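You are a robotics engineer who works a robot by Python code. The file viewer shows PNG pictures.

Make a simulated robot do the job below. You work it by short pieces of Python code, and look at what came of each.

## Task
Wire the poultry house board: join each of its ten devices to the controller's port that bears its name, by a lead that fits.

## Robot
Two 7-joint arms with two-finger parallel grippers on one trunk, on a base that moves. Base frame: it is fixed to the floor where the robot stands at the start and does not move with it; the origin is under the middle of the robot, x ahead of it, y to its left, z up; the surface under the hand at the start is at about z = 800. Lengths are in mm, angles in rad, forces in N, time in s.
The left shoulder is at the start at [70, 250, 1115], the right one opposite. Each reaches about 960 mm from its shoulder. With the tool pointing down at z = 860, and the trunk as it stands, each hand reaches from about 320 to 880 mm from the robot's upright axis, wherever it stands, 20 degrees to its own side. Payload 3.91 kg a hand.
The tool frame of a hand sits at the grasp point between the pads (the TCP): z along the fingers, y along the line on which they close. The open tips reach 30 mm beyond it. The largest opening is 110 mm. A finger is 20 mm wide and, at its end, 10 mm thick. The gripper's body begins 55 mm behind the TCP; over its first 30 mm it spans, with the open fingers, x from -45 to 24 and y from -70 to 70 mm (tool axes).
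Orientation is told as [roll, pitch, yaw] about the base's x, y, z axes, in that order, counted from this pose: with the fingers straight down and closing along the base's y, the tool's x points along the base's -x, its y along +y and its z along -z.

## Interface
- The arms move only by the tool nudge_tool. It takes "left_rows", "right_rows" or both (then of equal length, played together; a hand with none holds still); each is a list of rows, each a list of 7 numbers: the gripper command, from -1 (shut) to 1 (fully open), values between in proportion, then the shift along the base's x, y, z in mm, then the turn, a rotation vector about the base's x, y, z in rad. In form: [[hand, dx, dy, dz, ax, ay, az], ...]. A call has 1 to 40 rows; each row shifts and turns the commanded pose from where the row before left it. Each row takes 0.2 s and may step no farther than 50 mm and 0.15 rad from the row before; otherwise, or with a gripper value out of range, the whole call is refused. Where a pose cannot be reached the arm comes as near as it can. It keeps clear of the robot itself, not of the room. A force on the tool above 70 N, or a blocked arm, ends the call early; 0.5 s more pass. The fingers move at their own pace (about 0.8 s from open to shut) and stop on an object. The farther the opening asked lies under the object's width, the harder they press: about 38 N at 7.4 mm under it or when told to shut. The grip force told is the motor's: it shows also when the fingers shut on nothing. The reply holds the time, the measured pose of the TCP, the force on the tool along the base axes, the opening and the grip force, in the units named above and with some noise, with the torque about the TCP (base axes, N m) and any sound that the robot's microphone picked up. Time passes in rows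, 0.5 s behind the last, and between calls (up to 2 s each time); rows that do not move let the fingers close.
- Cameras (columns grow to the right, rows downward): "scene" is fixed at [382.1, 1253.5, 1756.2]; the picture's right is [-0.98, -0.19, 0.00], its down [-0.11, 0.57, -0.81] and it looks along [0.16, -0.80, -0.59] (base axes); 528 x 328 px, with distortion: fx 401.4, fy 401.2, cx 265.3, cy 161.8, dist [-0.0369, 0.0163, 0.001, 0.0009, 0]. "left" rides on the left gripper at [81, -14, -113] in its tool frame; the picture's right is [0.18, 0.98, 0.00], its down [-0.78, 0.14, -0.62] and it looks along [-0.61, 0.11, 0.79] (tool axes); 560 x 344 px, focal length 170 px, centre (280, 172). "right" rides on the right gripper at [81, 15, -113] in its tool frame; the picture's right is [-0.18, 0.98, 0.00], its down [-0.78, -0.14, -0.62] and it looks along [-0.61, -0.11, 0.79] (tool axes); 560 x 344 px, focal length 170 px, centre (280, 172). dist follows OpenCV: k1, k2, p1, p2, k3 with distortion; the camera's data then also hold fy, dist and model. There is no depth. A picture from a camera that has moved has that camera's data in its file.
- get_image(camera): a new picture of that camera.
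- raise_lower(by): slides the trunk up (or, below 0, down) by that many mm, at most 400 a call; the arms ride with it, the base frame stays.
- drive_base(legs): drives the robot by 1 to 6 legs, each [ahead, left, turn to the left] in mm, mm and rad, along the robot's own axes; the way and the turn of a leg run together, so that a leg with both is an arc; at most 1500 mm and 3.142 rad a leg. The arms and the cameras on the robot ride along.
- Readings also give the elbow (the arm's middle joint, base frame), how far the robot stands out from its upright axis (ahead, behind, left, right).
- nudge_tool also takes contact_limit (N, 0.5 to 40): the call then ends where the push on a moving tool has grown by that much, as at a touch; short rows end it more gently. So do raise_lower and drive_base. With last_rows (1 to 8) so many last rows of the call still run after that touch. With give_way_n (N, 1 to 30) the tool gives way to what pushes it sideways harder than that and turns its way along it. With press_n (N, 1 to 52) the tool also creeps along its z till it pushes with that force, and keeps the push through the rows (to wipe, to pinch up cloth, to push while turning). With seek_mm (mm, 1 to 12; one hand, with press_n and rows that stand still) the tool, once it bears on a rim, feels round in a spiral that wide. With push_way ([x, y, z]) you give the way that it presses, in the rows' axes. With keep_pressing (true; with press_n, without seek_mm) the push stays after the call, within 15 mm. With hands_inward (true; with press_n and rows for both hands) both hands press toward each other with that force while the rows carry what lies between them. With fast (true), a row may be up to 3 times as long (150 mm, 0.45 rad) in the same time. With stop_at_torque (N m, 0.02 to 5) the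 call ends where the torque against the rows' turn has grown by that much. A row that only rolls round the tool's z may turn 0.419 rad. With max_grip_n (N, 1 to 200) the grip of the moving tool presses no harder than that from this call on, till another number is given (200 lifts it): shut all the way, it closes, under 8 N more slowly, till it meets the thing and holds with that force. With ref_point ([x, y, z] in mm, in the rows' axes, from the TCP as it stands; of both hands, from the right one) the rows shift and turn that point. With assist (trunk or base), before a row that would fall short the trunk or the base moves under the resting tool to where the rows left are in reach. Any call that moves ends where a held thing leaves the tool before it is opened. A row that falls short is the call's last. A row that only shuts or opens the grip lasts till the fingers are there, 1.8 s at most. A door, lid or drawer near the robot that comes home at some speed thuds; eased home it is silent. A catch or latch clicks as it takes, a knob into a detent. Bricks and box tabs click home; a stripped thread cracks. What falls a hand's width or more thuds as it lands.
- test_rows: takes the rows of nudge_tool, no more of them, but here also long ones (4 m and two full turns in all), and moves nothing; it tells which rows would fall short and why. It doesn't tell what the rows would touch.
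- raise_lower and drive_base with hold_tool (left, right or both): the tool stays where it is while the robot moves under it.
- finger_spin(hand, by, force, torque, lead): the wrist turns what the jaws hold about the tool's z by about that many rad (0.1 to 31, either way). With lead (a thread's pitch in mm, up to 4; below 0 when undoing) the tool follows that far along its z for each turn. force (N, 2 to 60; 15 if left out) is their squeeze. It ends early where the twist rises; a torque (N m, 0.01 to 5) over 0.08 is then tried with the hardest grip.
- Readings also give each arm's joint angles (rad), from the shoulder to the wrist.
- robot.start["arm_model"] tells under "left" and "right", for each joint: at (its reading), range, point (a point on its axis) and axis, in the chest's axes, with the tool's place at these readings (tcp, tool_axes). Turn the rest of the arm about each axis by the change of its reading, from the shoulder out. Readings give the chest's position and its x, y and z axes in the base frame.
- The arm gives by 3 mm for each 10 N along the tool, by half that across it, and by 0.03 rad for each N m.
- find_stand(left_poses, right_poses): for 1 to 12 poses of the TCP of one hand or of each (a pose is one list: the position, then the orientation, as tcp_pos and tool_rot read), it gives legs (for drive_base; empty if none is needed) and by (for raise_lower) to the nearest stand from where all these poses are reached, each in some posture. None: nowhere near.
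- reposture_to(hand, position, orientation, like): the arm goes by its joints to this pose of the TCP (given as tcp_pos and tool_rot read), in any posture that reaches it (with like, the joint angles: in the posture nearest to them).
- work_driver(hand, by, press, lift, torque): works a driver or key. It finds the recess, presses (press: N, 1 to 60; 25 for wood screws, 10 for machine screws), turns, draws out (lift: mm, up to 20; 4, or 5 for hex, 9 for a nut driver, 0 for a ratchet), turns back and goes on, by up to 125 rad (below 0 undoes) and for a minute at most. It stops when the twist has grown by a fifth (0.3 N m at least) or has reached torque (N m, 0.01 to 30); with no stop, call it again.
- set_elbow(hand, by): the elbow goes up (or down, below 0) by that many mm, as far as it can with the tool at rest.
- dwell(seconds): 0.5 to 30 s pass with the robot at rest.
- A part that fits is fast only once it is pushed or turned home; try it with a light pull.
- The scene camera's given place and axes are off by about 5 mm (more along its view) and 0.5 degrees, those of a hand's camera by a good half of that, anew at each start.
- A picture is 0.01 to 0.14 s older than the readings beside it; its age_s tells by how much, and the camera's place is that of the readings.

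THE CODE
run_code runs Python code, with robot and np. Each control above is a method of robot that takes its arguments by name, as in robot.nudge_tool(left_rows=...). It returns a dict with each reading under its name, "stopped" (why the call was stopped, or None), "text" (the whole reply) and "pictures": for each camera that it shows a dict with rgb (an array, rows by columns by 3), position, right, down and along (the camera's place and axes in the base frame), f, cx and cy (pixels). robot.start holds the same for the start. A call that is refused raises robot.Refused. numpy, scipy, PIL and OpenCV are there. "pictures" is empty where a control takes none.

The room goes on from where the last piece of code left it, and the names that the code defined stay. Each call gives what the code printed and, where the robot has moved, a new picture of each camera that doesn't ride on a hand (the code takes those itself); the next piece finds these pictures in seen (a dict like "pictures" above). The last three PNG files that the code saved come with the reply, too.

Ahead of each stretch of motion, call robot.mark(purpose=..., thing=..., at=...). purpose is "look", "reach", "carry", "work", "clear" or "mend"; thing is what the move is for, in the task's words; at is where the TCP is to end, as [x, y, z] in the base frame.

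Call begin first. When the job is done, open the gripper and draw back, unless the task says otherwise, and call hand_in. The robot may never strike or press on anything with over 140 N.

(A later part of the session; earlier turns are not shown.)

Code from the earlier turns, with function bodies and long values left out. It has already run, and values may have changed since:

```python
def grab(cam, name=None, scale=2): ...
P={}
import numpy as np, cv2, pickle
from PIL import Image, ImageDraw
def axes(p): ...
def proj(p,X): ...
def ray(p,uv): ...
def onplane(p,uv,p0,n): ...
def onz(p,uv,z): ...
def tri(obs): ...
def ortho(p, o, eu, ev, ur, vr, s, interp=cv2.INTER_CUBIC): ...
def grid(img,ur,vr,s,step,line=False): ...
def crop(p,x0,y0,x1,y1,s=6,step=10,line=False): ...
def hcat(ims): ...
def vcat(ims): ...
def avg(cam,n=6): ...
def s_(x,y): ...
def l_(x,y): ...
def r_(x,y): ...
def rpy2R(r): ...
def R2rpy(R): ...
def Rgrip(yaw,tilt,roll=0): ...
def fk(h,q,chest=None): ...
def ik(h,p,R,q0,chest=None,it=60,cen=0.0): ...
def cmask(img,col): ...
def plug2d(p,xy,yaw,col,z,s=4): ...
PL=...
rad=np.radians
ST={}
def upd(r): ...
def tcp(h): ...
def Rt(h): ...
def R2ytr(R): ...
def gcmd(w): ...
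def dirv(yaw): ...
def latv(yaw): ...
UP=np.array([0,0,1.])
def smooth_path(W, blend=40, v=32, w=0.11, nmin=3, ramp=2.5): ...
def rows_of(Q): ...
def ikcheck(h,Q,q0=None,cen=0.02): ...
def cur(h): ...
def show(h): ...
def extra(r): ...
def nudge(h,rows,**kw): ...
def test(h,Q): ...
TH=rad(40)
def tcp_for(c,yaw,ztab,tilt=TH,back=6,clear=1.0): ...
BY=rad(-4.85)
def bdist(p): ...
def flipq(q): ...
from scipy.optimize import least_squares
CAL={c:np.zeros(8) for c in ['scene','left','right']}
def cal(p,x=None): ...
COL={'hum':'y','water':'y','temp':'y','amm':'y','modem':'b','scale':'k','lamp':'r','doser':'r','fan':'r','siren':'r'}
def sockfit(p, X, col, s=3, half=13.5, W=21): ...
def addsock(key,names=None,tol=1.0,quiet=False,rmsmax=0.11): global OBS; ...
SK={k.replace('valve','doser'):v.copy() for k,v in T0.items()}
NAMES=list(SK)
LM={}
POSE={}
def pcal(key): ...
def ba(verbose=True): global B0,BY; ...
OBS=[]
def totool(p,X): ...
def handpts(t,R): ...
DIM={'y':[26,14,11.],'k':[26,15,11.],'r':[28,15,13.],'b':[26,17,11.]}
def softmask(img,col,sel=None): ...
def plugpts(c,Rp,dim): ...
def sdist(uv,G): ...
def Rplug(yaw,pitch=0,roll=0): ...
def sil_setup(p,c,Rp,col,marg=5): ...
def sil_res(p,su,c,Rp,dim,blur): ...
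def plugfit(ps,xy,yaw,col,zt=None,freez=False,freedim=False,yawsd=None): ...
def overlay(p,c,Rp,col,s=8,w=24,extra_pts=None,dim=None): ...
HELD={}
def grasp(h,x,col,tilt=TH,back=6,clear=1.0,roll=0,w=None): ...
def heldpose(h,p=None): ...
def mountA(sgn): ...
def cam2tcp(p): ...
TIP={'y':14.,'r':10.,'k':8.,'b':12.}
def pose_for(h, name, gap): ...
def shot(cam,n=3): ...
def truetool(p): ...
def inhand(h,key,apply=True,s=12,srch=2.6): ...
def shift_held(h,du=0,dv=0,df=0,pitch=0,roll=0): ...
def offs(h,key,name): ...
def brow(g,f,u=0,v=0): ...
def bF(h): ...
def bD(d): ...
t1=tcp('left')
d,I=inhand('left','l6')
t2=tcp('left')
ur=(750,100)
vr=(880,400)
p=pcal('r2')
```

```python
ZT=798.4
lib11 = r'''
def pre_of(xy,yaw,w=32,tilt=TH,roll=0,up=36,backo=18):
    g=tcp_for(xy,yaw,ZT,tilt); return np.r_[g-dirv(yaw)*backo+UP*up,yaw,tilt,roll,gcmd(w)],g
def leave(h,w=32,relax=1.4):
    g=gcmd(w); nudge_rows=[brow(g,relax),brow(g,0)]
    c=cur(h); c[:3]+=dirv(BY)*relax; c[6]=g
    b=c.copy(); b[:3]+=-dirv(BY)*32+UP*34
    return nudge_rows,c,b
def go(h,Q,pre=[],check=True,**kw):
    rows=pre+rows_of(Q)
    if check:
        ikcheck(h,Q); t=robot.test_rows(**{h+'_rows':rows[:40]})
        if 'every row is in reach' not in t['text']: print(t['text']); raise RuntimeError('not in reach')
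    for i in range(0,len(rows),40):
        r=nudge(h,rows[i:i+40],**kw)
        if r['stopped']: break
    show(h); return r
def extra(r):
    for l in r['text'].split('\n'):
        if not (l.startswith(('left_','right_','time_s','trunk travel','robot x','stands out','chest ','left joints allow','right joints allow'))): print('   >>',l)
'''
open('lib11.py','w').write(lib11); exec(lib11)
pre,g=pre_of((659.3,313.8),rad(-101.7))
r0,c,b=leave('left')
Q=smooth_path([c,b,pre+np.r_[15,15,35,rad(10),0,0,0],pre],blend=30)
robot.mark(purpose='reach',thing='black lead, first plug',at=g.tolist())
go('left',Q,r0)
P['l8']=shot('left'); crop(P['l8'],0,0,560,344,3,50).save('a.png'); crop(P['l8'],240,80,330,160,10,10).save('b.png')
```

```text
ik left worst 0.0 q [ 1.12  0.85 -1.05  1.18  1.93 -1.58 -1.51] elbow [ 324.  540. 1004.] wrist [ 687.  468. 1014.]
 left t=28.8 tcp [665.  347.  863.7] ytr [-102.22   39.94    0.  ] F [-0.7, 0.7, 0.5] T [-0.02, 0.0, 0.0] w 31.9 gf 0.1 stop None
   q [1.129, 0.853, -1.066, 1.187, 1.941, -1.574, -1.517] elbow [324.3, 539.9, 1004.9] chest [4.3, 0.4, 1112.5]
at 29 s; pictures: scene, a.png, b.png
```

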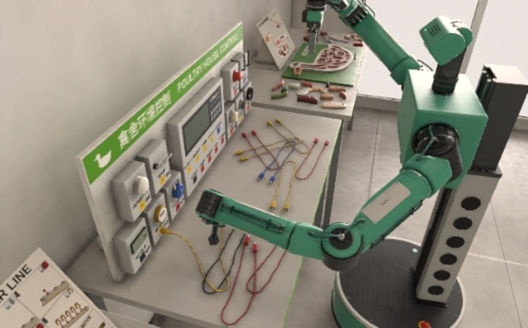

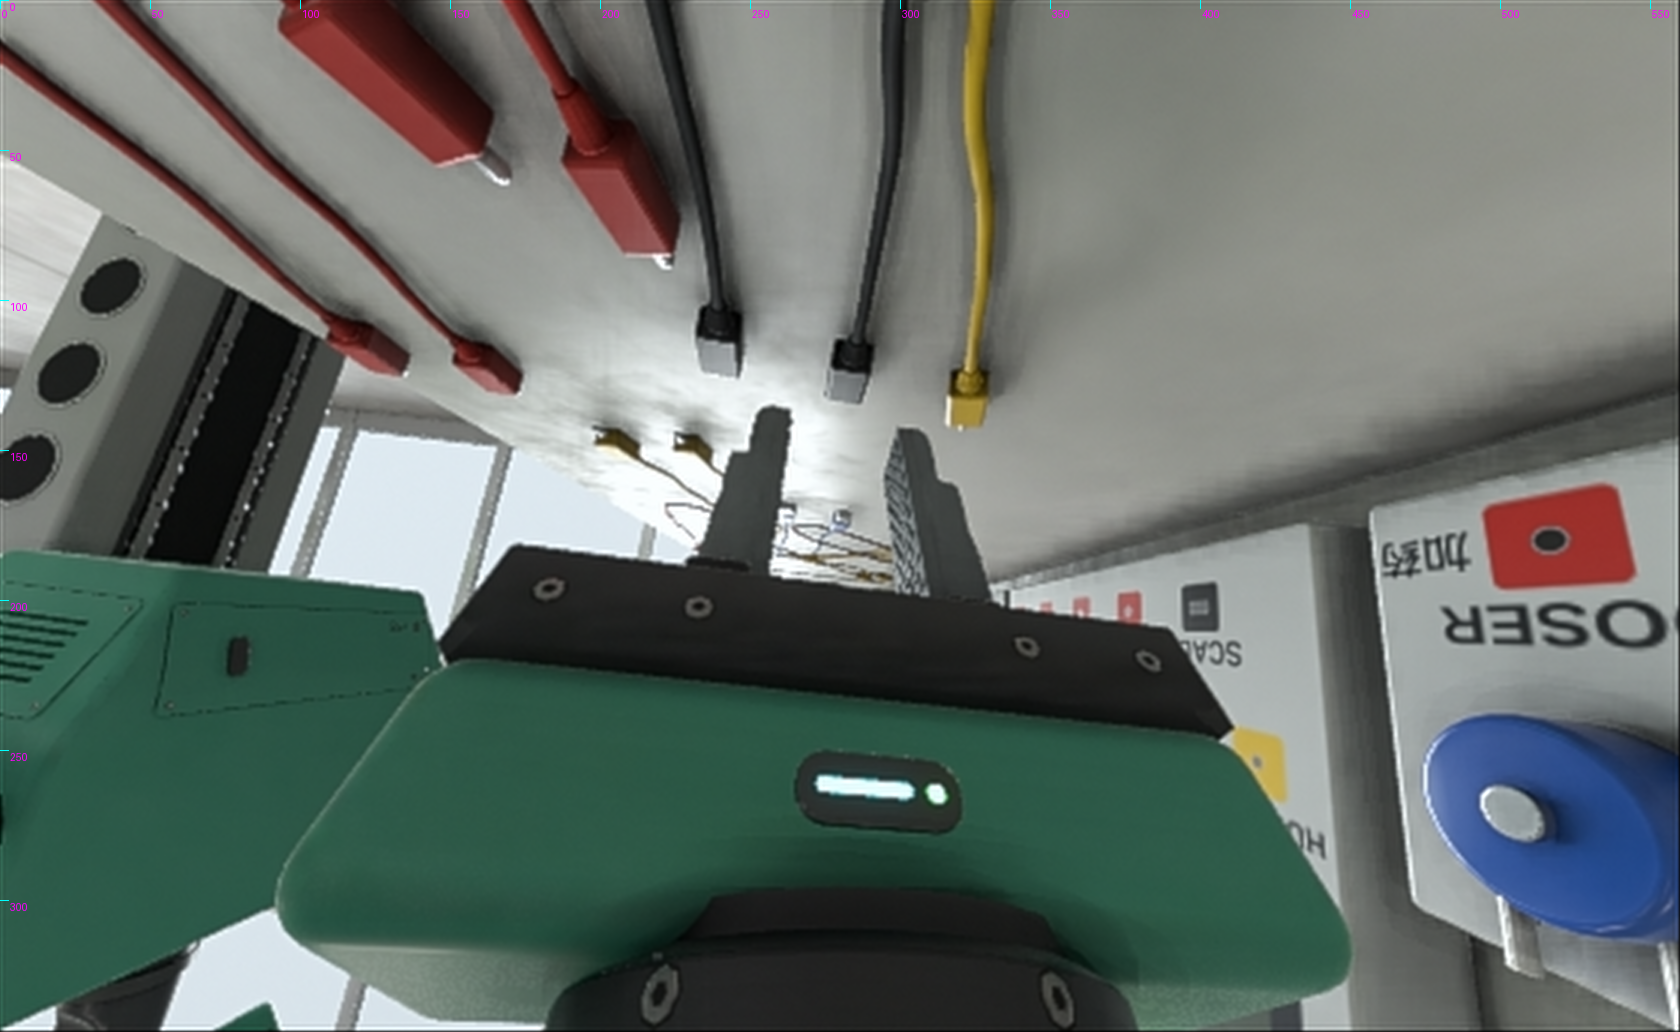

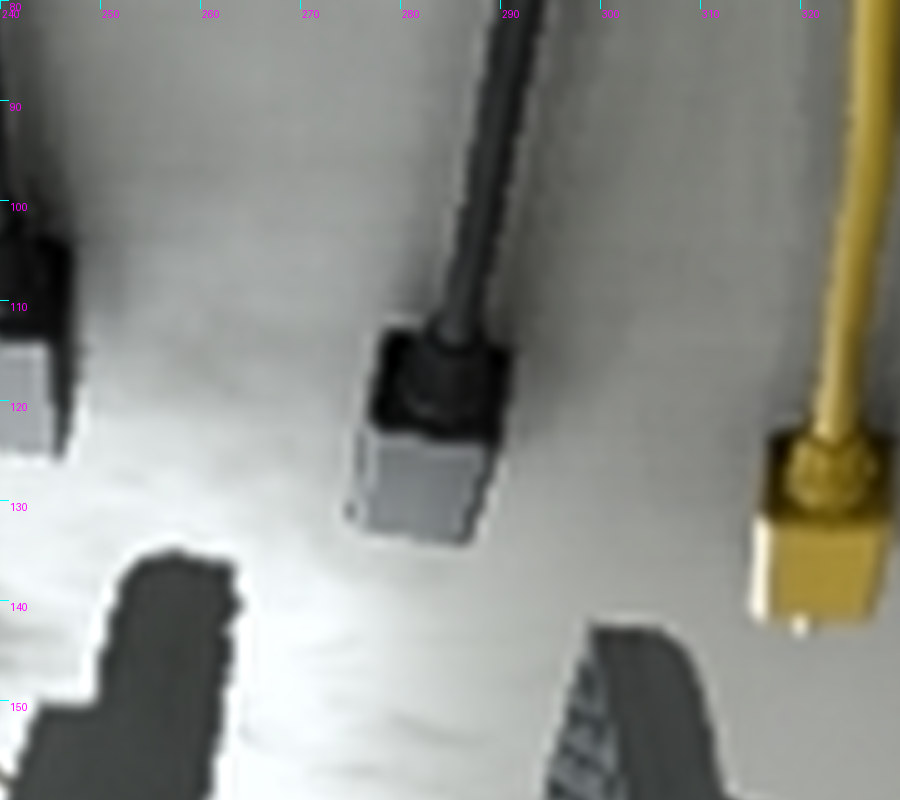

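```python
addsock('l8',['d_doser','c_scale','c_lamp'],tol=1.0); ba(False); print(POSE['l8'])
def cornerfit(obs,xy,yaw,col,freedim=False,freez=False):
    # obs: (picture, (a,b,h) signs of the corner, uv)
    x=np.r_[xy[0],xy[1],yaw,ZT,DIM[col]]; idx=[0,1,2]+([3] if freez else [])+([4,5,6] if freedim else [])
    def res(y):
        z=x.copy(); z[idx]=y; c=np.array([z[0],z[1],z[3]+z[6]/2]); Rp=Rplug(z[2])
        return np.concatenate([proj(p,c+Rp@(np.array(sg)*z[4:]/2))-np.array(uv) for p,sg,uv in obs])
    f=least_squares(res,x[idx]); x[idx]=f.x; return x,float(np.sqrt(np.mean(f.fun**2)))
p=pcal('l8')
ob=[(p,(-1,-1,-1),(278.1,112.6)),(p,(-1,1,-1),(291.6,114.7)),(p,(-1,-1,1),(276.6,122.6)),(p,(-1,1,1),(290.1,124.6)),(p,(1,-1,1),(274.6,132.3)),(p,(1,1,1),(287,134.6))]
DIM['k']=[26,15,12.]
xk,e=cornerfit(ob,(659,314),rad(-102),'k',freedim=True); print(xk,np.degrees(xk[2]),e)
xk,e=cornerfit(ob,(659,314),rad(-102),'k'); print(xk,np.degrees(xk[2]),e)
x,e=plugfit([pcal('left0'),pcal('l1')],(659,308),rad(-108),'k',freedim=True); print('Ka0',x,np.degrees(x[2]),e)
p1=pcal('l1'); c=np.array([x[0],x[1],ZT+6]); 
for uv in [(349.9,39.2),(353.5,43.8),(355,33.5)]: print((onz(p1,uv,ZT+8)-c)@Rplug(x[2]))
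ims=[overlay(p1,c,Rplug(x[2]),'k',dim=x[4:],s=9),overlay(p,np.r_[xk[:2],ZT+6],Rplug(xk[2]),'k',s=9)]
for k in ['R1a','R2a','R2b']:
    ps=[pcal(n) for n in (['left0','l8','right0'] if k!='R2b' else ['l8','right0'])]
    x,e=plugfit(ps,LM[k][:2],rad(PL[k][2]),'r',freedim=True); print(k,x,np.degrees(x[2]),e)
    if k=='R1a': ims.append(overlay(p,np.r_[x[:2],ZT+x[6]/2],Rplug(x[2]),'r',dim=x[4:],s=6,w=36)); print('tip',(onz(p,(223.5,88.5),ZT+8)-np.r_[x[:2],0])@Rplug(x[2]))
x,e=plugfit([p,pcal('r2')],(705,298),rad(-86),'y',freez=True); print('Y1b',x,np.degrees(x[2]),e)
hcat(ims).save('a.png')
```

```text
l8 d_doser ok  du 0.1 dz -0.8 half [14.02 12.99] rms 0.03
   l8 c_scale ok  du -0.4 dz -0.9 half [13.98 12.81] rms 0.05
   l8 c_lamp BAD du -0.1 dz -3.2 half [13.84 10.47] rms 0.05
[ 0.14  0.46  0.19  0.   -0.   -0.  ]
[657.75 308.97  -1.75 798.4   24.45  14.65  11.74] -100.553889895533 0.14311309960453447
[657.71 308.79  -1.75 798.4   26.    15.    12.  ] -100.43474681056406 0.3179716633616001
Ka0 [658.36 307.65  -1.86 798.4   26.55  13.72  11.7 ] -106.38427339919483 0.08730858543597864
[21.44 -5.87  2.  ]
[23.24  3.84  2.  ]
[12.32 -6.62  2.  ]
R1a [609.8  388.4   -1.56 798.4   24.96  13.87  12.46] -89.21389789375489 0.08907588358521787
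tip [ 22.63   1.66 806.4 ]
R2a [497.46 291.28  -1.74 798.4   23.89  13.47  12.86] -99.6764023715136 0.11089397368930096
R2b [450.53 302.49  -1.85 798.4   23.45  13.45  13.02] -106.04016885284756 0.11854756654822268
Y1b [704.51 295.03  -1.46 798.49  26.    15.    12.  ] -83.47396533137342 0.15026323389963198
at 29 s; pictures: a.png
```

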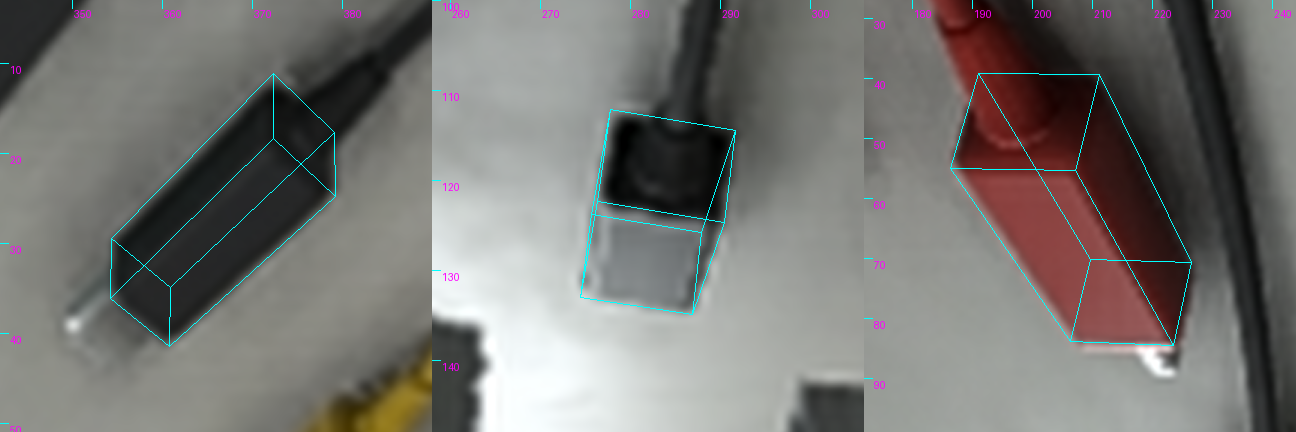

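```python
DIM['k']=[26,14.6,12.]; DIM['y']=[26,14.6,12.]; DIM['r']=[26,14.6,12.4]; DIM['b']=[26,16,12.]; TIP['k']=9.5; TIP['r']=11
xk[1]=309.2
grasp('left',xk,'k',clear=1.3)
P['l9']=shot('left'); d,I=inhand('left','l9'); hcat([I,crop(P['l9'],255,120,310,175,10,10)]).save('a.png')
```

```text
left t=31.1 tcp [661.7 328.3 829.5] ytr [-100.18   40.05   -0.31] F [-0.6, -0.5, 0.2] T [0.02, 0.0, -0.01] w 13.7 gf 38.1 stop None
   q [1.07, 0.84, -1.065, 1.215, 1.918, -1.494, -1.485] elbow [320.0, 535.6, 987.6] chest [4.4, 0.5, 1112.5]
  aimed [660.91 326.53 829.11]
  plug in tool [ 1.22  0.   31.77] lat -0.4
  in hand: front-top 0.52 rear-top 0.57 rear-bottom 0.43
at 31 s; pictures: scene, a.png
```

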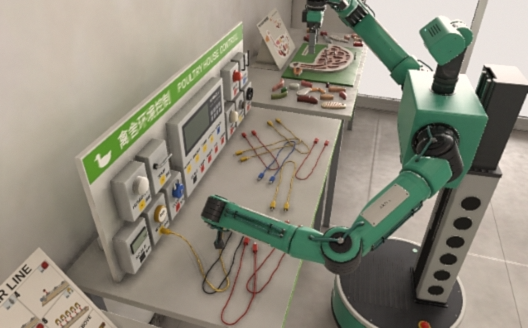

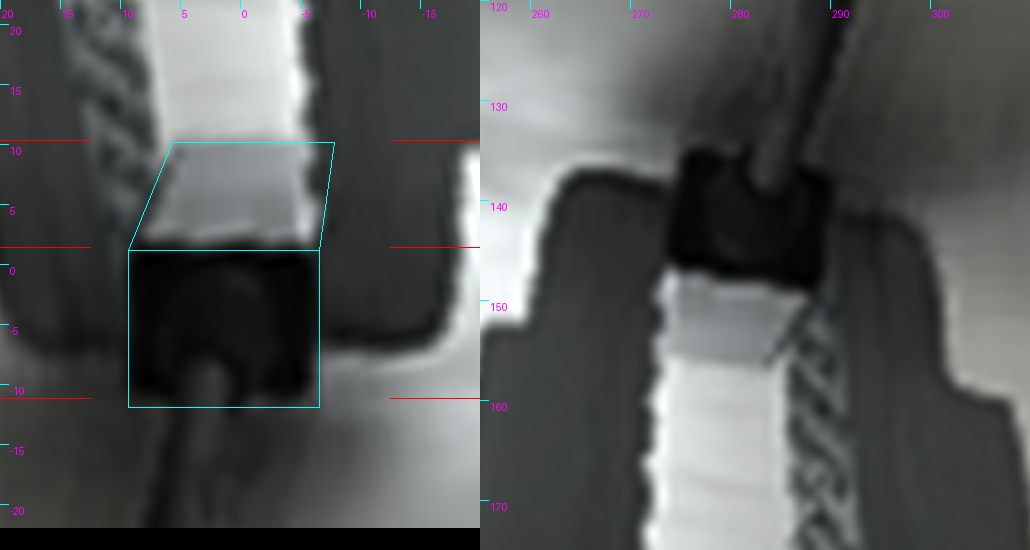

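```python
lib12 = r'''
def carry(h,name,thing,vias=None,lift=45,gap=14,back=45,up=15,v=28):
    pi_=pose_for(h,name,gap); c=cur(h); c[6]=-1
    l=c.copy(); l[2]+=lift
    a=pi_.copy(); a[:3]+=-dirv(BY)*back+UP*up; a[3]+=np.clip(c[3]-pi_[3],-1,1)*rad(4)
    W=[c,l]
    for f,pnt in (vias or []):
        m=l+(a-l)*f; m[:3]=pnt; W.append(m)
    Q=smooth_path(W+[a,pi_],v=v,blend=35)
    robot.mark(purpose='carry',thing=thing,at=pose_for(h,name,-TIP[HELD[h]['col']])[:3].tolist())
    return go(h,Q)
USED=set(['d_water'])
NK={'left':10,'right':3}
def snap(h):
    k=h[0]+str(NK[h]); NK[h]+=1; P[k]=shot(h); return k
def visible(key,excl=()):
    # sockets that are free and not behind the hand in this picture
    p=cal(P[key]); out=[]
    for n in NAMES:
        if n in USED or n in excl: continue
        uv=proj(p,SK[n]+np.array([a*latv(BY)*17+b*UP*17 for a in(-1,1) for b in(-1,1)]))
        if p['cam']=='right': uv[:,0]=560-uv[:,0]
        poly=np.array([(170,178),(392,205),(415,240),(455,320),(455,350),(90,350),(88,296),(143,215)],np.float32)
        if any(cv2.pointPolygonTest(poly,(float(a),float(b)),False)>=0 for a,b in uv): continue
        d=SK[n]-p['position']
        if (d@dirv(BY))/np.linalg.norm(d)<0.33 or np.linalg.norm(d)>520: continue
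        out.append(n)
    return out
def pnp(key):
    ob=[o for o in OBS if o[0]==key]
    if not ob: print('  no sockets seen'); POSE[key]=np.zeros(6); return
    X=np.array([SK[o[1]] if o[1] in SK else LM[o[1]] for o in ob]); uv=np.array([o[2] for o in ob]); sg=np.array([o[3] for o in ob])[:,None]
    def res(y):
        x=CAL[P[key]['cam']].copy(); x[:6]+=y
        return np.r_[((proj(cal(P[key],x),X)-uv)/sg).ravel(),y/np.r_[.7,.7,.7,.002,.002,.002]]
    f=least_squares(res,np.zeros(6),x_scale=np.r_[1,1,1,.003,.003,.003],loss='soft_l1',f_scale=1.5); POSE[key]=f.x
    print('  pose fix',f.x[:3],np.degrees(f.x[3:]),'res px',np.abs(f.fun[:-6].reshape(-1,2)*sg).max(1))
def look_socket(h,name,full=False):
    k=snap(h); im=addsock(k,visible(k,[name]),tol=0.7 if h=='left' else 0.9)
    if full: ba(False)
    pnp(k); d,I=inhand(h,k); o=offs(h,k,name); p=pcal(k)
    u=proj(p,SK[name]); x0,y0=int(u[0]-24),int(u[1]-26); C=crop(p,x0,y0,x0+48,y0+48,11,10); dr=ImageDraw.Draw(C); a=(u-[x0,y0])*11
    for s_ in(-1,1):
        dr.line([(a[0]+s_*30,a[1]),(a[0]+s_*60,a[1])],fill=(255,0,255)); dr.line([(a[0],a[1]+s_*30),(a[0],a[1]+s_*60)],fill=(255,0,255))
    vcat([hcat([I,C,crop(p,0,0,560,344,1.5,50)]),im]).save('a.png'); return k,d,o
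'''
open('lib12.py','w').write(lib12); exec(lib12)
shift_held('left',dv=0.5)
carry('left','d_scale','black lead to the SCALE device',vias=[(0.5,(700,450,925))],lift=55,up=25)
k,d,o=look_socket('left','d_scale')
```

```text
ik left worst 0.0 q [ 1.21  0.85 -1.08  0.87  1.37 -0.89 -0.17] elbow [ 332.  540. 1026.] wrist [ 701.  574. 1025.]
 left t=35.6 tcp [828.3 563.  874.9] ytr [-5.23 39.94 -0.09] F [-0.1, 0.1, -0.5] T [0.0, -0.03, -0.01] w 13.7 gf 38.3 stop None
   q [1.23, 0.857, -1.121, 0.873, 1.388, -0.876, -0.166] elbow [330.4, 543.7, 1026.4] chest [4.4, 0.9, 1112.4]
   l10 d_temp ok  du -2.7 dz 2.1 half [14.04 13.12] rms 0.02
   l10 d_doser ok  du -2.5 dz 0.5 half [13.99 12.97] rms 0.02
  pose fix [ 0.6  -0.21  1.47] [-0.2  -0.1   0.07] res px [0.05 0.04]
  in hand: front-top 0.29 rear-top 0.75 rear-bottom -0.07
  to go: ahead 13.74 left 0.46 up 1.36 | plug yaw off -0.24 pitch -0.32 roll 0.09
at 36 s; pictures: scene, a.png
```

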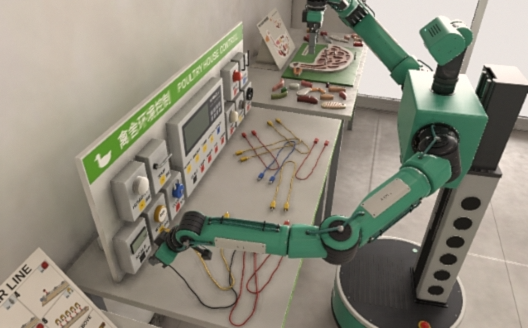

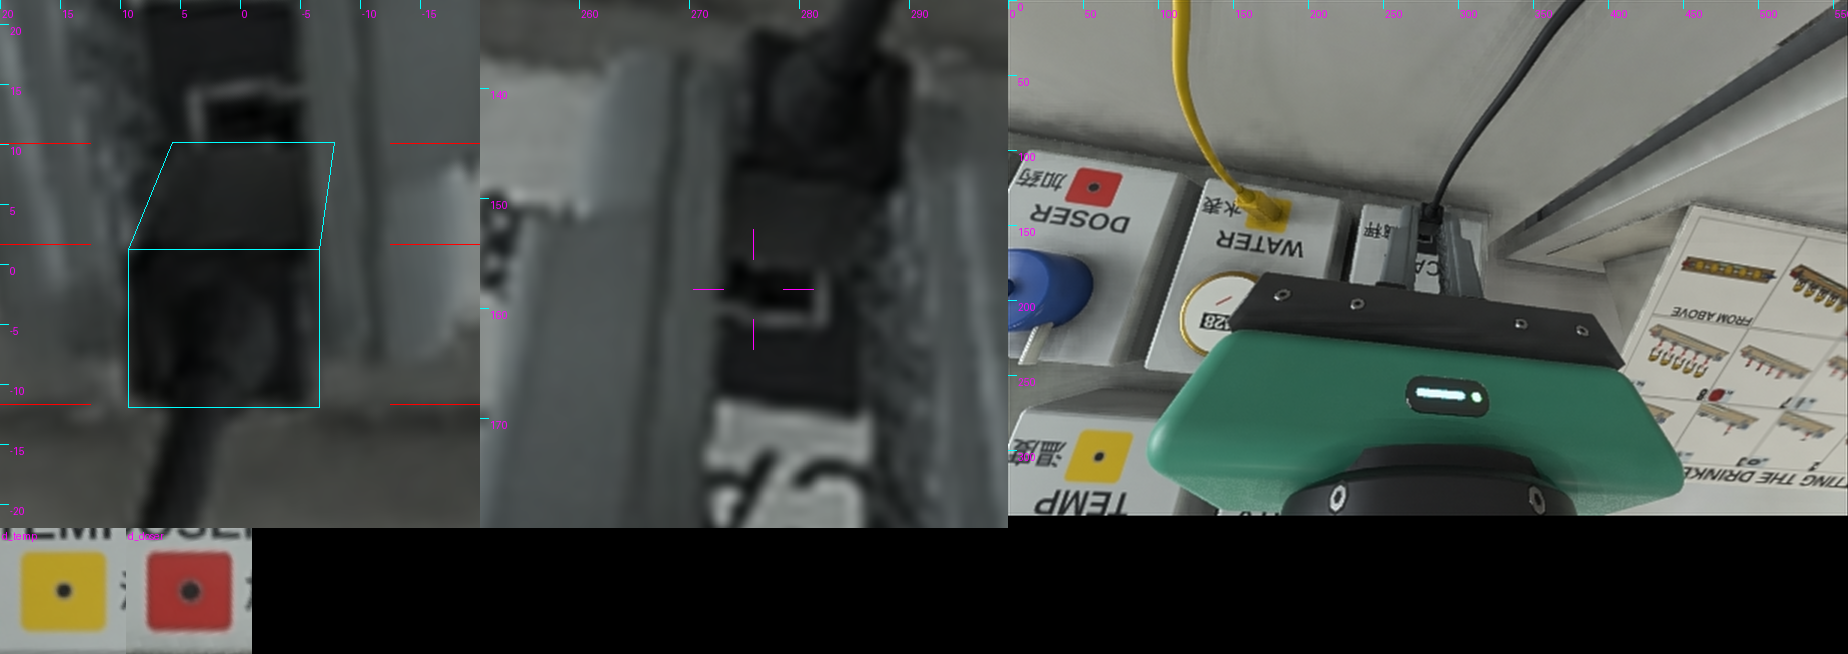

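```python
lib13 = r'''
HOLE={'y':2.3,'r':3.4}
def sockview(key,name,s=14,W=17):
    p=pcal(key); im=ortho(p,SK[name],latv(BY),UP,(W,-W),(W,-W),s); g=np.clip(im/255.,0,1)**0.7*255
    I=grid(g,(W,-W),(W,-W),s,2); d=ImageDraw.Draw(I); f=lambda u,v:((W-u)*s,(W-v)*s); col=COL[name[2:]]
    d.rectangle([f(13.9,12.85),f(-13.9,-12.85)],outline=(0,255,255))
    if col in HOLE: r=HOLE[col]; d.ellipse([f(r,r),f(-r,-r)],outline=(0,255,255))
    else:
        a,b=RECT[col]; d.rectangle([f(a,b),f(-a,-b)],outline=(0,255,255))
    return I
RECT={'k':(7.2,3.4),'b':(7.5,3.8)}
'''
open('lib13.py','w').write(lib13); exec(lib13)
hcat([sockview('l10','d_scale'),sockview('l4','d_scale'),sockview('l4','c_scale'),sockview('l4','d_doser')]).save('a.png')
```

```text
at 36 s; pictures: a.png
```

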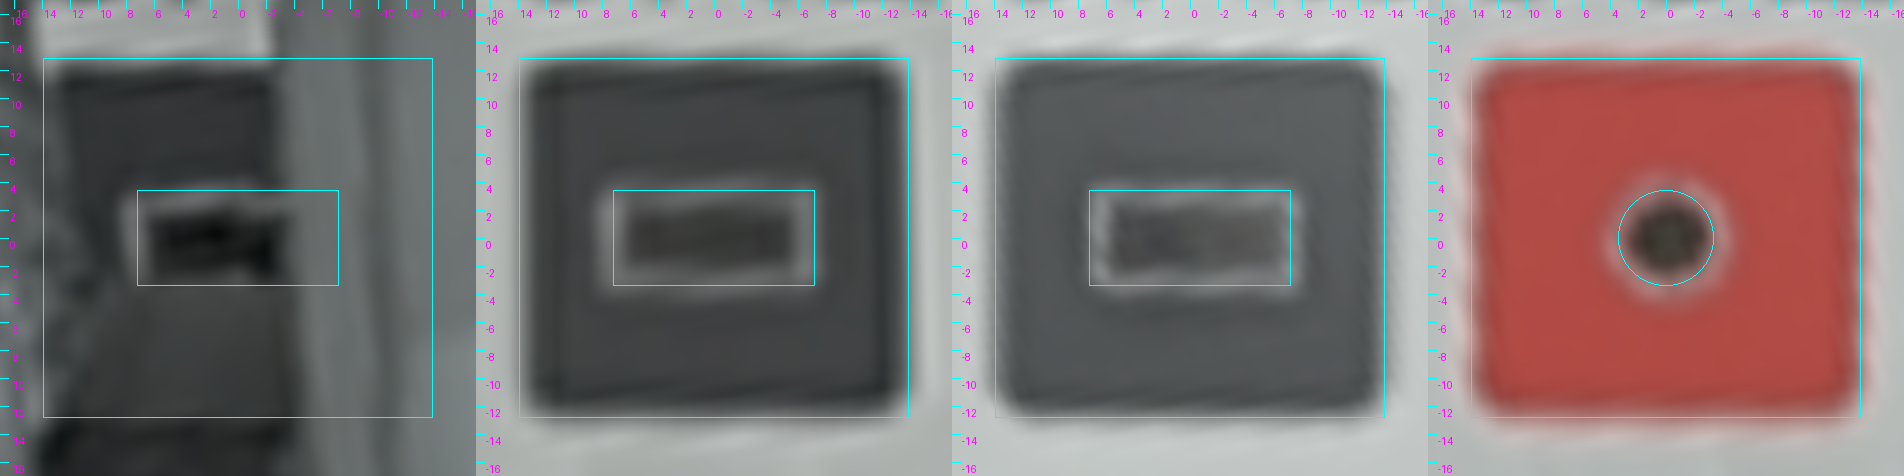

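```python
lib14 = r'''
def depth(h,name):
    k=snap(h)
    import io,contextlib
    with contextlib.redirect_stdout(io.StringIO()):
        addsock(k,visible(k,[name]),tol=0.7 if h=='left' else 0.9,quiet=True); pnp(k)
    print('  ',k,len([o for o in OBS if o[0]==k]),'sockets',end=''); return k,offs(h,k,name)
def feed(h,name,o,thing,limit=7):
    t0=tcp(h); T=TIP[HELD[h]['col']]
    robot.mark(purpose='work',thing=thing,at=(t0+dirv(BY)*(o[0]+T)).tolist())
    a=max(o[0]-3,0.6)
    rows=[brow(-1,a/3,o[1]/2,o[2]/2)]*2+[brow(-1,a/3)]+[brow(-1,1.6)]*int(np.ceil((o[0]-a+T+1)/1.6))
    nudge(h,rows,contact_limit=limit); print('  moved',bD(tcp(h)-t0),'F',bF(h),'w',ST[h+'_grip_width'])
    return depth(h,name)
def home(h,name,o,over=6.5,pull=1.6,limit=30):
    t0=tcp(h); T=TIP[HELD[h]['col']]; a=T+o[0]+over; n=int(np.ceil(a/1.6))
    F=bF(h); u,v=np.clip(F[1]/7,-.6,.6)*(abs(F[1])>1.5),np.clip(F[2]/5,-.6,.6)*(abs(F[2])>1.5)
    rows=[brow(-1,a/n,u/n,v/n)]*n+[brow(-1,0)]+[brow(-1,-(over+pull)/3)]*3+[brow(-1,0)]*2
    r=nudge(h,rows,contact_limit=limit); print('  moved',bD(tcp(h)-t0),'F',bF(h),'w',ST[h+'_grip_width'])
    return depth(h,name)
'''
open('lib14.py','w').write(lib14); exec(lib14)
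OBS.append(('l10','d_scale',proj(pcal('l10'),SK['d_scale']+latv(BY)*0.5-UP*0.65),0.25)); ba(False); shift_held('left',dv=0.15); o=offs('left','l10','d_scale')
k,o=feed('left','d_scale',o,'push the black plug into the SCALE device')
d,I=inhand('left',k); hcat([I,sockview(k,'d_scale')]).save('a.png')
```

```text
to go: ahead 13.44 left 0.81 up 0.74 | plug yaw off -0.27 pitch -0.18 roll 0.21
   >> stopped in row 11 (left hand): the force on the tool changed by as much as was asked; the commanded pose now lies on the row's line, as far along as the tool got
  moved [17.32  0.51  1.2 ] F [-0.11  0.09 -1.3 ] w 13.7
   l11 1 sockets  to go: ahead -4.56 left 0.04 up 0.02 | plug yaw off -0.27 pitch -0.63 roll 0.07
  in hand: front-top 0.12 rear-top 0.67 rear-bottom -0.15
at 38 s; pictures: scene, a.png
```

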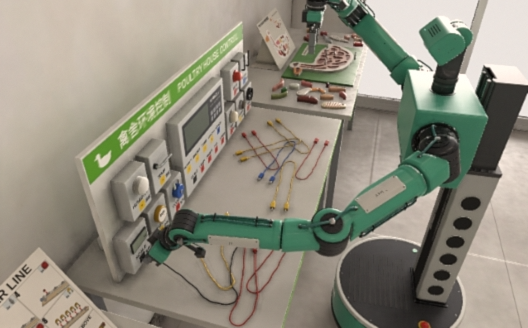

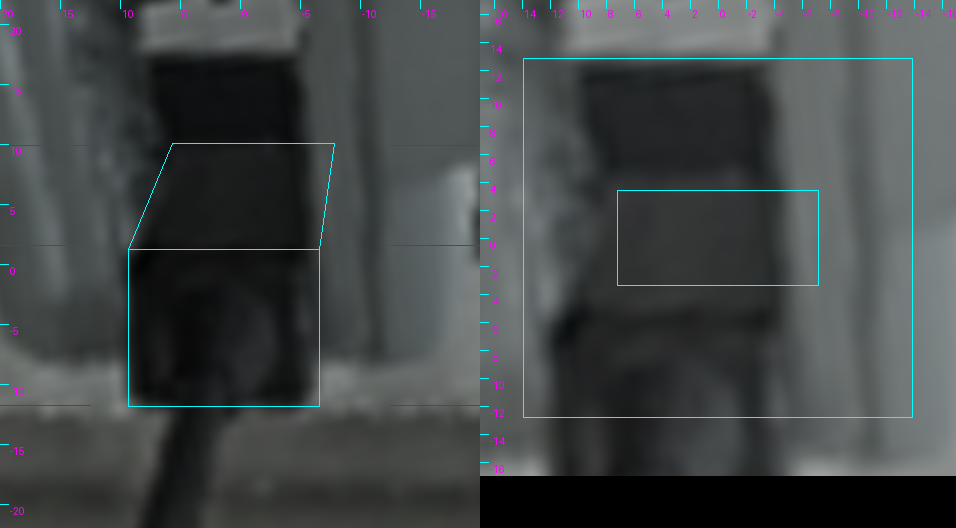

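```python
k,o=home('left','d_scale',o)
lib15 = r'''
def tops(keys,ur=(750,-500),vr=(880,350),s=1.4,z=803,name='b.png',stack=vcat):
    stack([grid(ortho(pcal(k),[0,0,z],[0,1,0],[1,0,0],ur,vr,s),ur,vr,s,50,True) for k in keys]).save(name)
NK['scene']=3
def ssnap():
    k='s%d'%NK['scene']; NK['scene']+=1; P[k]=shot('scene',4); return k
'''
open('lib15.py','w').write(lib15); exec(lib15)
ks=ssnap(); kr=snap('right'); tops([ks,kr],(750,100),(880,400),stack=hcat)
```

```text
>> heard: snap
  moved [ 4.41  0.09 -0.4 ] F [ 3.35  1.9  -0.9 ] w 13.7
   l12 0 sockets  to go: ahead -9.17 left -0.22 up 0.32 | plug yaw off -0.04 pitch -0.24 roll 0.28
at 41 s; pictures: scene, b.png
```

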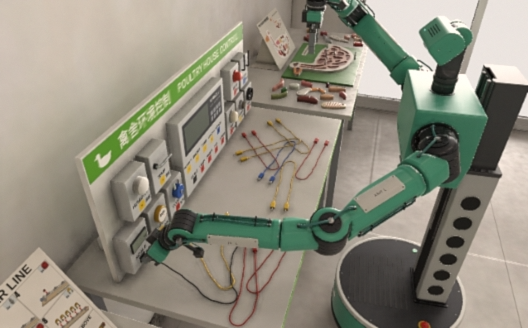

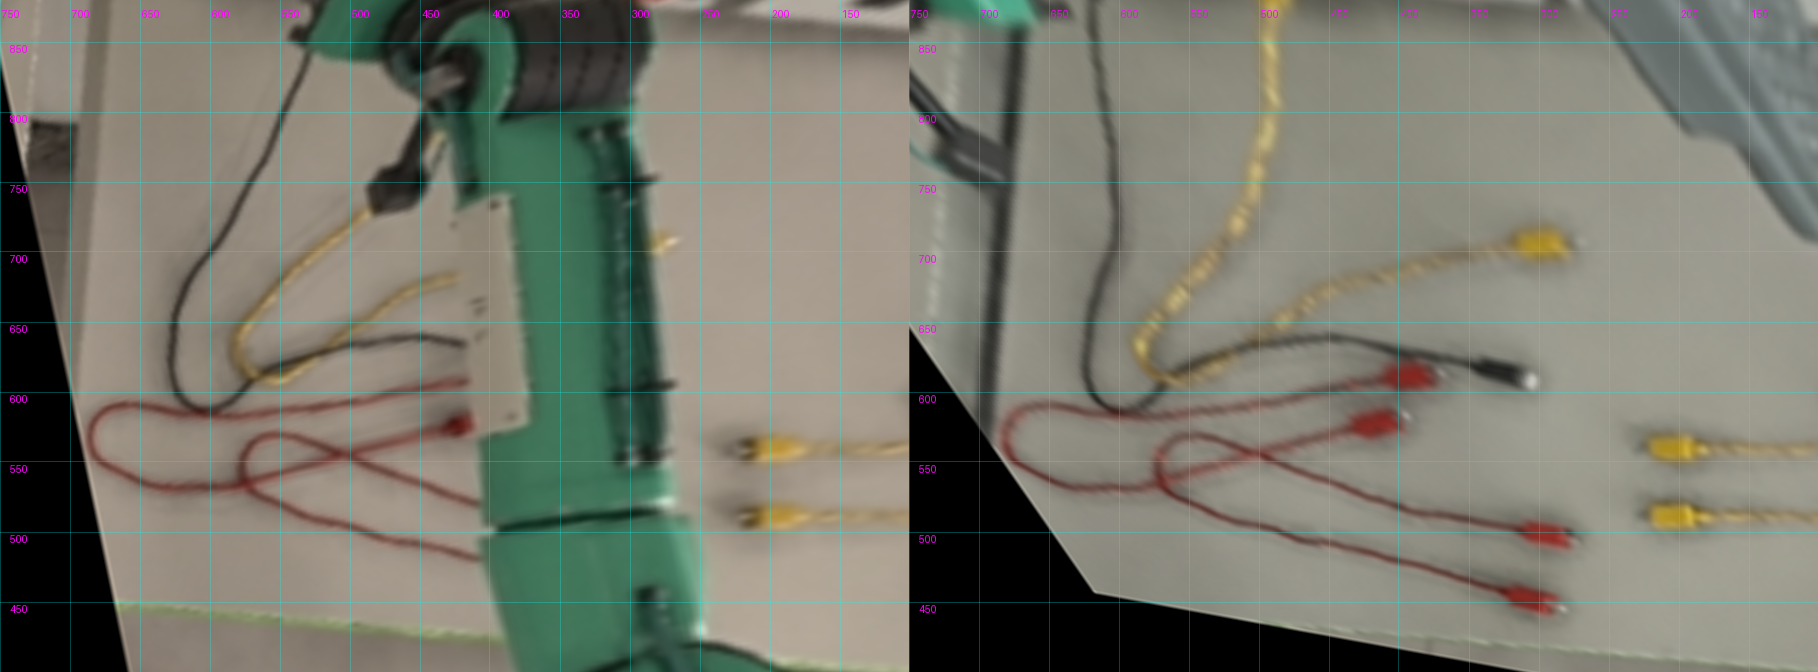

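```python
USED.add('d_scale')
lib16 = r'''
def approach(h,xy,yaw,thing,vias=None,w=32,from_socket=True,roll=0,tilt=TH,v=32,hi=35):
    pre,g=pre_of(xy,yaw,w,tilt,roll)
    if from_socket: r0,c,b=leave(h,w); W=[c,b]
    else: r0=[]; W=[cur(h)]
    a=pre.copy(); a[2]+=hi; d=W[-1][:3]-pre[:3]; d[2]=0; a[:3]+=d/max(np.linalg.norm(d),1)*20; a[3]+=np.clip(W[-1][3]-pre[3],-1,1)*rad(8)
    b=W[-1]
    for f,pnt in (vias or []):
        m=b+(a-b)*f; m[:3]=pnt; W.append(m)
    Q=smooth_path(W+[a,pre],blend=35,v=v)
    robot.mark(purpose='reach',thing=thing,at=g.tolist())
    return go(h,Q,r0)
def look_plug(h,xy,yaw,col,also=[],socks=True):
    k=snap(h)
    if socks: addsock(k,visible(k),tol=0.7 if h=='left' else 0.9,quiet=True)
    pnp(k); p=pcal(k)
    x,e=plugfit([p]+[pcal(a) for a in also],xy,yaw,col); print('  ',k,'plug',x[:2],'yaw %.1f'%np.degrees(x[2]),'rms %.2f'%e)
    hcat([crop(p,0,0,560,344,2,50),overlay(p,np.r_[x[:2],ZT+x[6]/2],Rplug(x[2]),col,s=12,w=28)]).save('a.png'); return k,x
'''
open('lib16.py','w').write(lib16); exec(lib16)
x,e=plugfit([pcal(kr)],(614,328),rad(-104),'k'); print(x[:2],np.degrees(x[2]))
approach('left',(614,325),rad(-103),'black lead, second plug',vias=[(0.5,(700,460,935))])
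k,x=look_plug('left',(614,325),rad(-103),'k')
```

```text
[614.52 328.83] -103.87876825599572
 ik left worst 0.0 q [ 1.04  0.96 -1.01  1.35  1.96 -1.56 -1.48] elbow [ 287.  570. 1002.] wrist [ 646.  479. 1014.]
 left t=46.0 tcp [619.6 358.4 865. ] ytr [-103.18   40.11   -0.26] F [0.8, -0.6, 0.0] T [-0.01, -0.01, 0.0] w 32.2 gf 0.0 stop None
   q [1.042, 0.96, -1.004, 1.354, 1.953, -1.562, -1.484] elbow [287.5, 564.9, 1001.5] chest [3.6, 1.2, 1115.0]
  pose fix [ 0.66 -0.07 -0.36] [ 0.02 -0.12  0.03] res px [0.04 0.05]
   l13 plug [619.29 347.08] yaw -105.5 rms 0.24
at 46 s; pictures: scene, a.png
```

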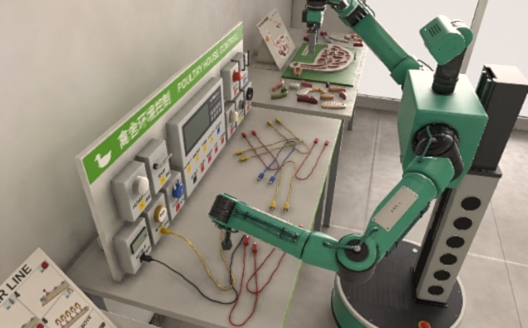

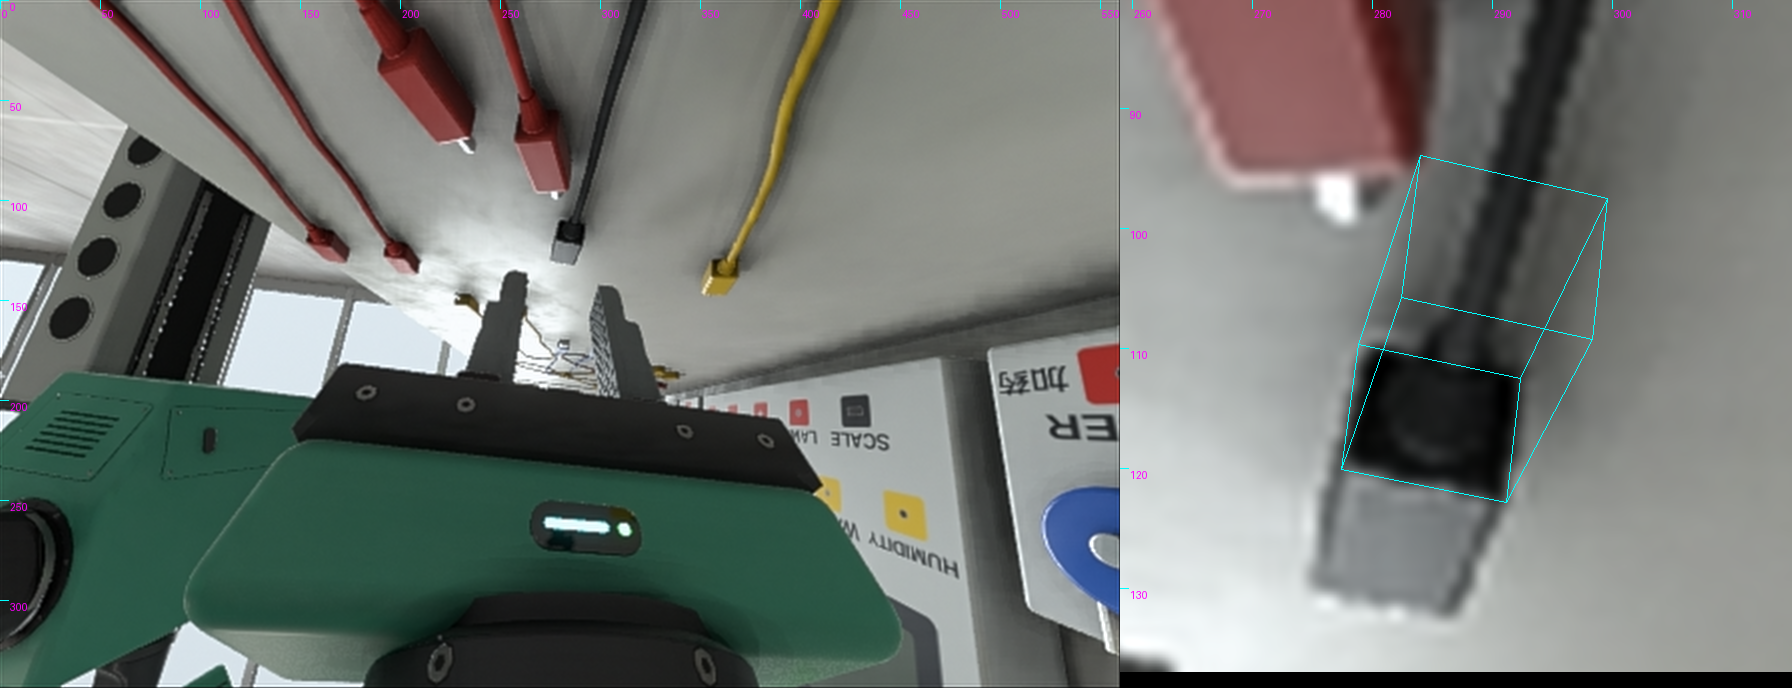

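```python
p=pcal(k)
ob=[(p,(-1,-1,-1),(279.4,109.9)),(p,(-1,1,-1),(292.6,112.4)),(p,(-1,-1,1),(277.6,120.0)),(p,(-1,1,1),(291.2,122.5)),(p,(1,-1,1),(275.0,130.2)),(p,(1,1,1),(287.3,132.3))]
xk,e=cornerfit(ob,(614,325),rad(-103),'k'); print(xk,np.degrees(xk[2]),e)
assert np.linalg.norm(xk[:2]-[614,325])<5
grasp('left',xk,'k',clear=1.3)
k=snap('left'); d,I=inhand('left',k); hcat([I,crop(P[k],255,120,310,175,10,10)]).save('a.png')
```

```text
[613.2  322.59  -1.8  798.4   26.    14.6   12.  ] -102.84676460668148 0.35485076956000217
 left t=48.2 tcp [617.5 342.5 830.8] ytr [-102.54   40.05    0.09] F [-0.1, 0.9, 0.4] T [-0.04, -0.03, 0.0] w 13.8 gf 37.5 stop None
   q [1.018, 0.949, -1.054, 1.37, 1.95, -1.48, -1.491] elbow [286.0, 565.2, 989.2] chest [5.2, 0.5, 1111.5]
  aimed [617.12 339.77 829.11]
  plug in tool [ 1.39  0.   33.32] lat 0.1
  in hand: front-top 0.89 rear-top 0.95 rear-bottom 1.04
at 48 s; pictures: scene, a.png
```

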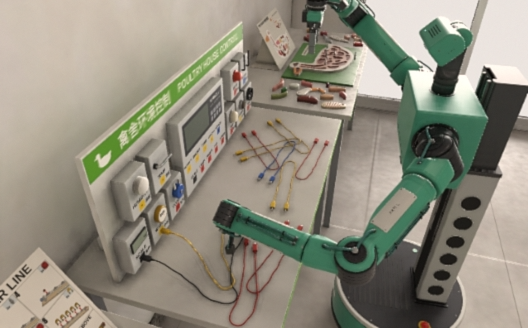

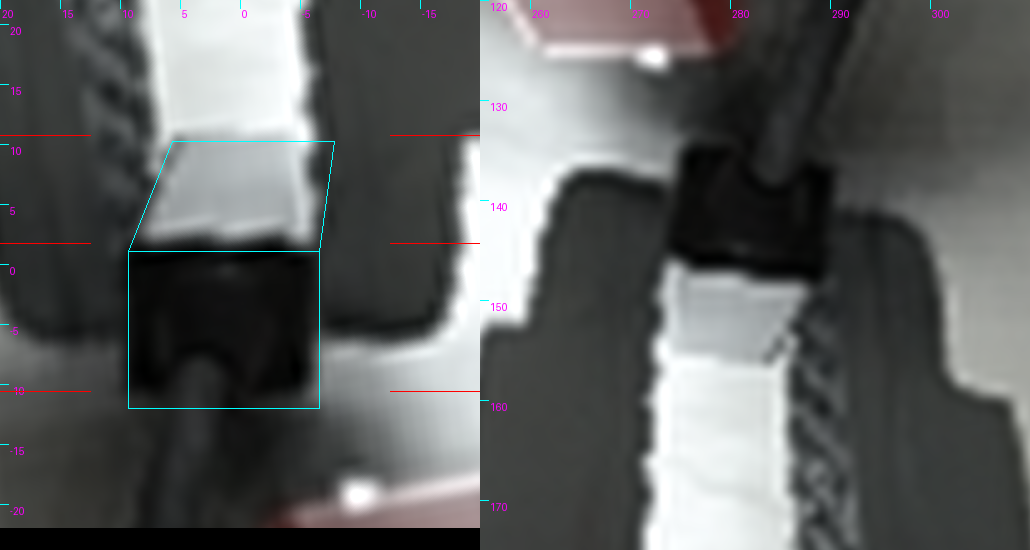

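```python
shift_held('left',dv=0.95)
carry('left','c_scale','black lead to the controller port SCALE',vias=[(0.6,(655,225,905))],lift=50,up=10)
def look_socket(h,name,full=False):
    k=snap(h); im=addsock(k,visible(k,[name]),tol=0.7 if h=='left' else 0.9,quiet=True)
    if full: ba(False)
    pnp(k); d,I=inhand(h,k); o=offs(h,k,name); p=pcal(k); print('  ',k)
    vcat([hcat([I,sockview(k,name),crop(p,0,0,560,344,1.55,50)]),im]).save('a.png'); return k,d,o
k,d,o=look_socket('left','c_scale',True)
```

```text
ik left worst 0.0 q [ 1.2   0.57 -1.19  1.45  0.77 -1.18  0.77] elbow [397. 452. 996.] wrist [ 668.  203. 1039.]
 left t=52.7 tcp [793.4 189.2 888.3] ytr [-5.34 40.05 -0.09] F [0.6, -0.2, -0.1] T [0.01, 0.02, -0.01] w 13.8 gf 38.2 stop None
   q [1.192, 0.565, -1.171, 1.447, 0.759, -1.176, 0.764] elbow [394.9, 448.5, 990.2] chest [4.1, 0.8, 1115.4]
  pose fix [-0.29  0.6  -1.19] [ 0.02  0.05 -0.03] res px [0.03 0.03 0.1  0.02 0.   0.06]
  in hand: front-top 0.61 rear-top 0.65 rear-bottom -0.18
  to go: ahead 14.11 left 4.58 up 0.57 | plug yaw off -0.28 pitch -0.02 roll -0.19
   l15
at 53 s; pictures: scene, a.png
```

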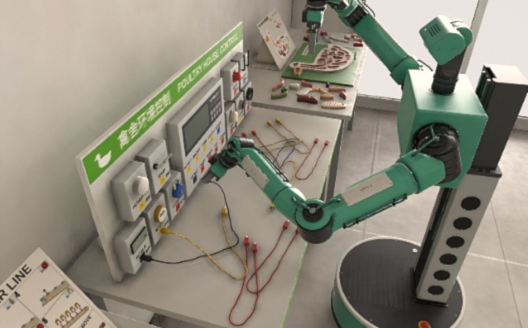

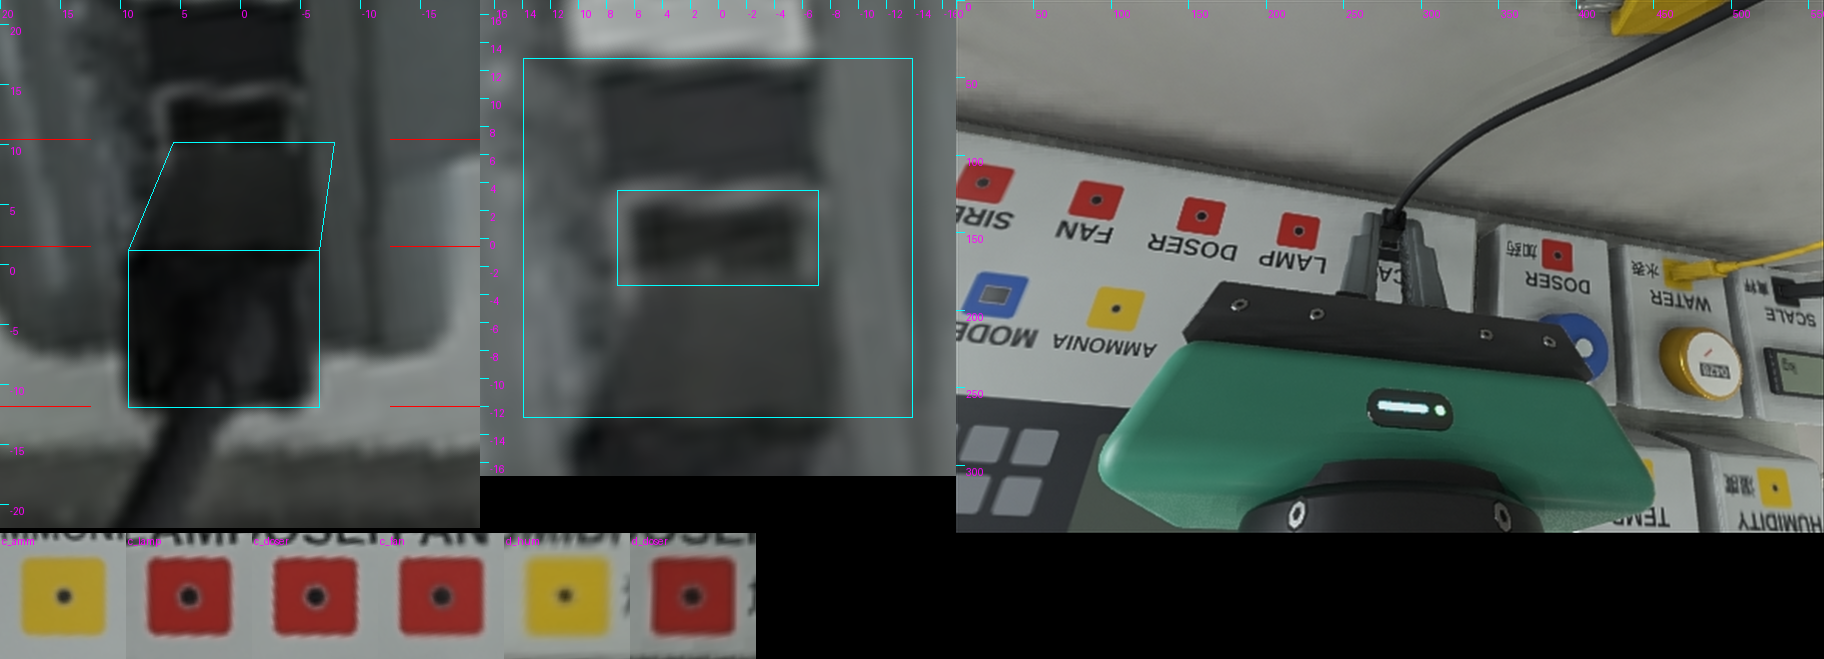

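```python
shift_held('left',dv=0.2); o=offs('left',k,'c_scale')
k,o=feed('left','c_scale',o,'push the black plug into the port SCALE')
if o[0]<-3: k,o=home('left','c_scale',o)
ks=ssnap(); kr=snap('right'); tops([ks,kr],(750,100),(880,400),stack=hcat)
```

```text
to go: ahead 14.11 left 4.58 up 0.37 | plug yaw off -0.28 pitch -0.02 roll -0.19
   >> stopped in row 11 (left hand): the force on the tool changed by as much as was asked; the commanded pose now lies on the row's line, as far along as the tool got
  moved [19.67  4.72  1.4 ] F [-0.97  0.82  0.5 ] w 13.8
   l16 5 sockets  to go: ahead -6.07 left -0.27 up 0.42 | plug yaw off -0.42 pitch -0.50 roll -0.22
   >> heard: snap
  moved [4.14 0.86 0.1 ] F [ 9.75 -2.47 -0.2 ] w 13.8
   l17 5 sockets  to go: ahead -9.79 left -0.13 up 0.41 | plug yaw off -0.54 pitch 0.07 roll -0.33
at 58 s; pictures: scene, b.png
```

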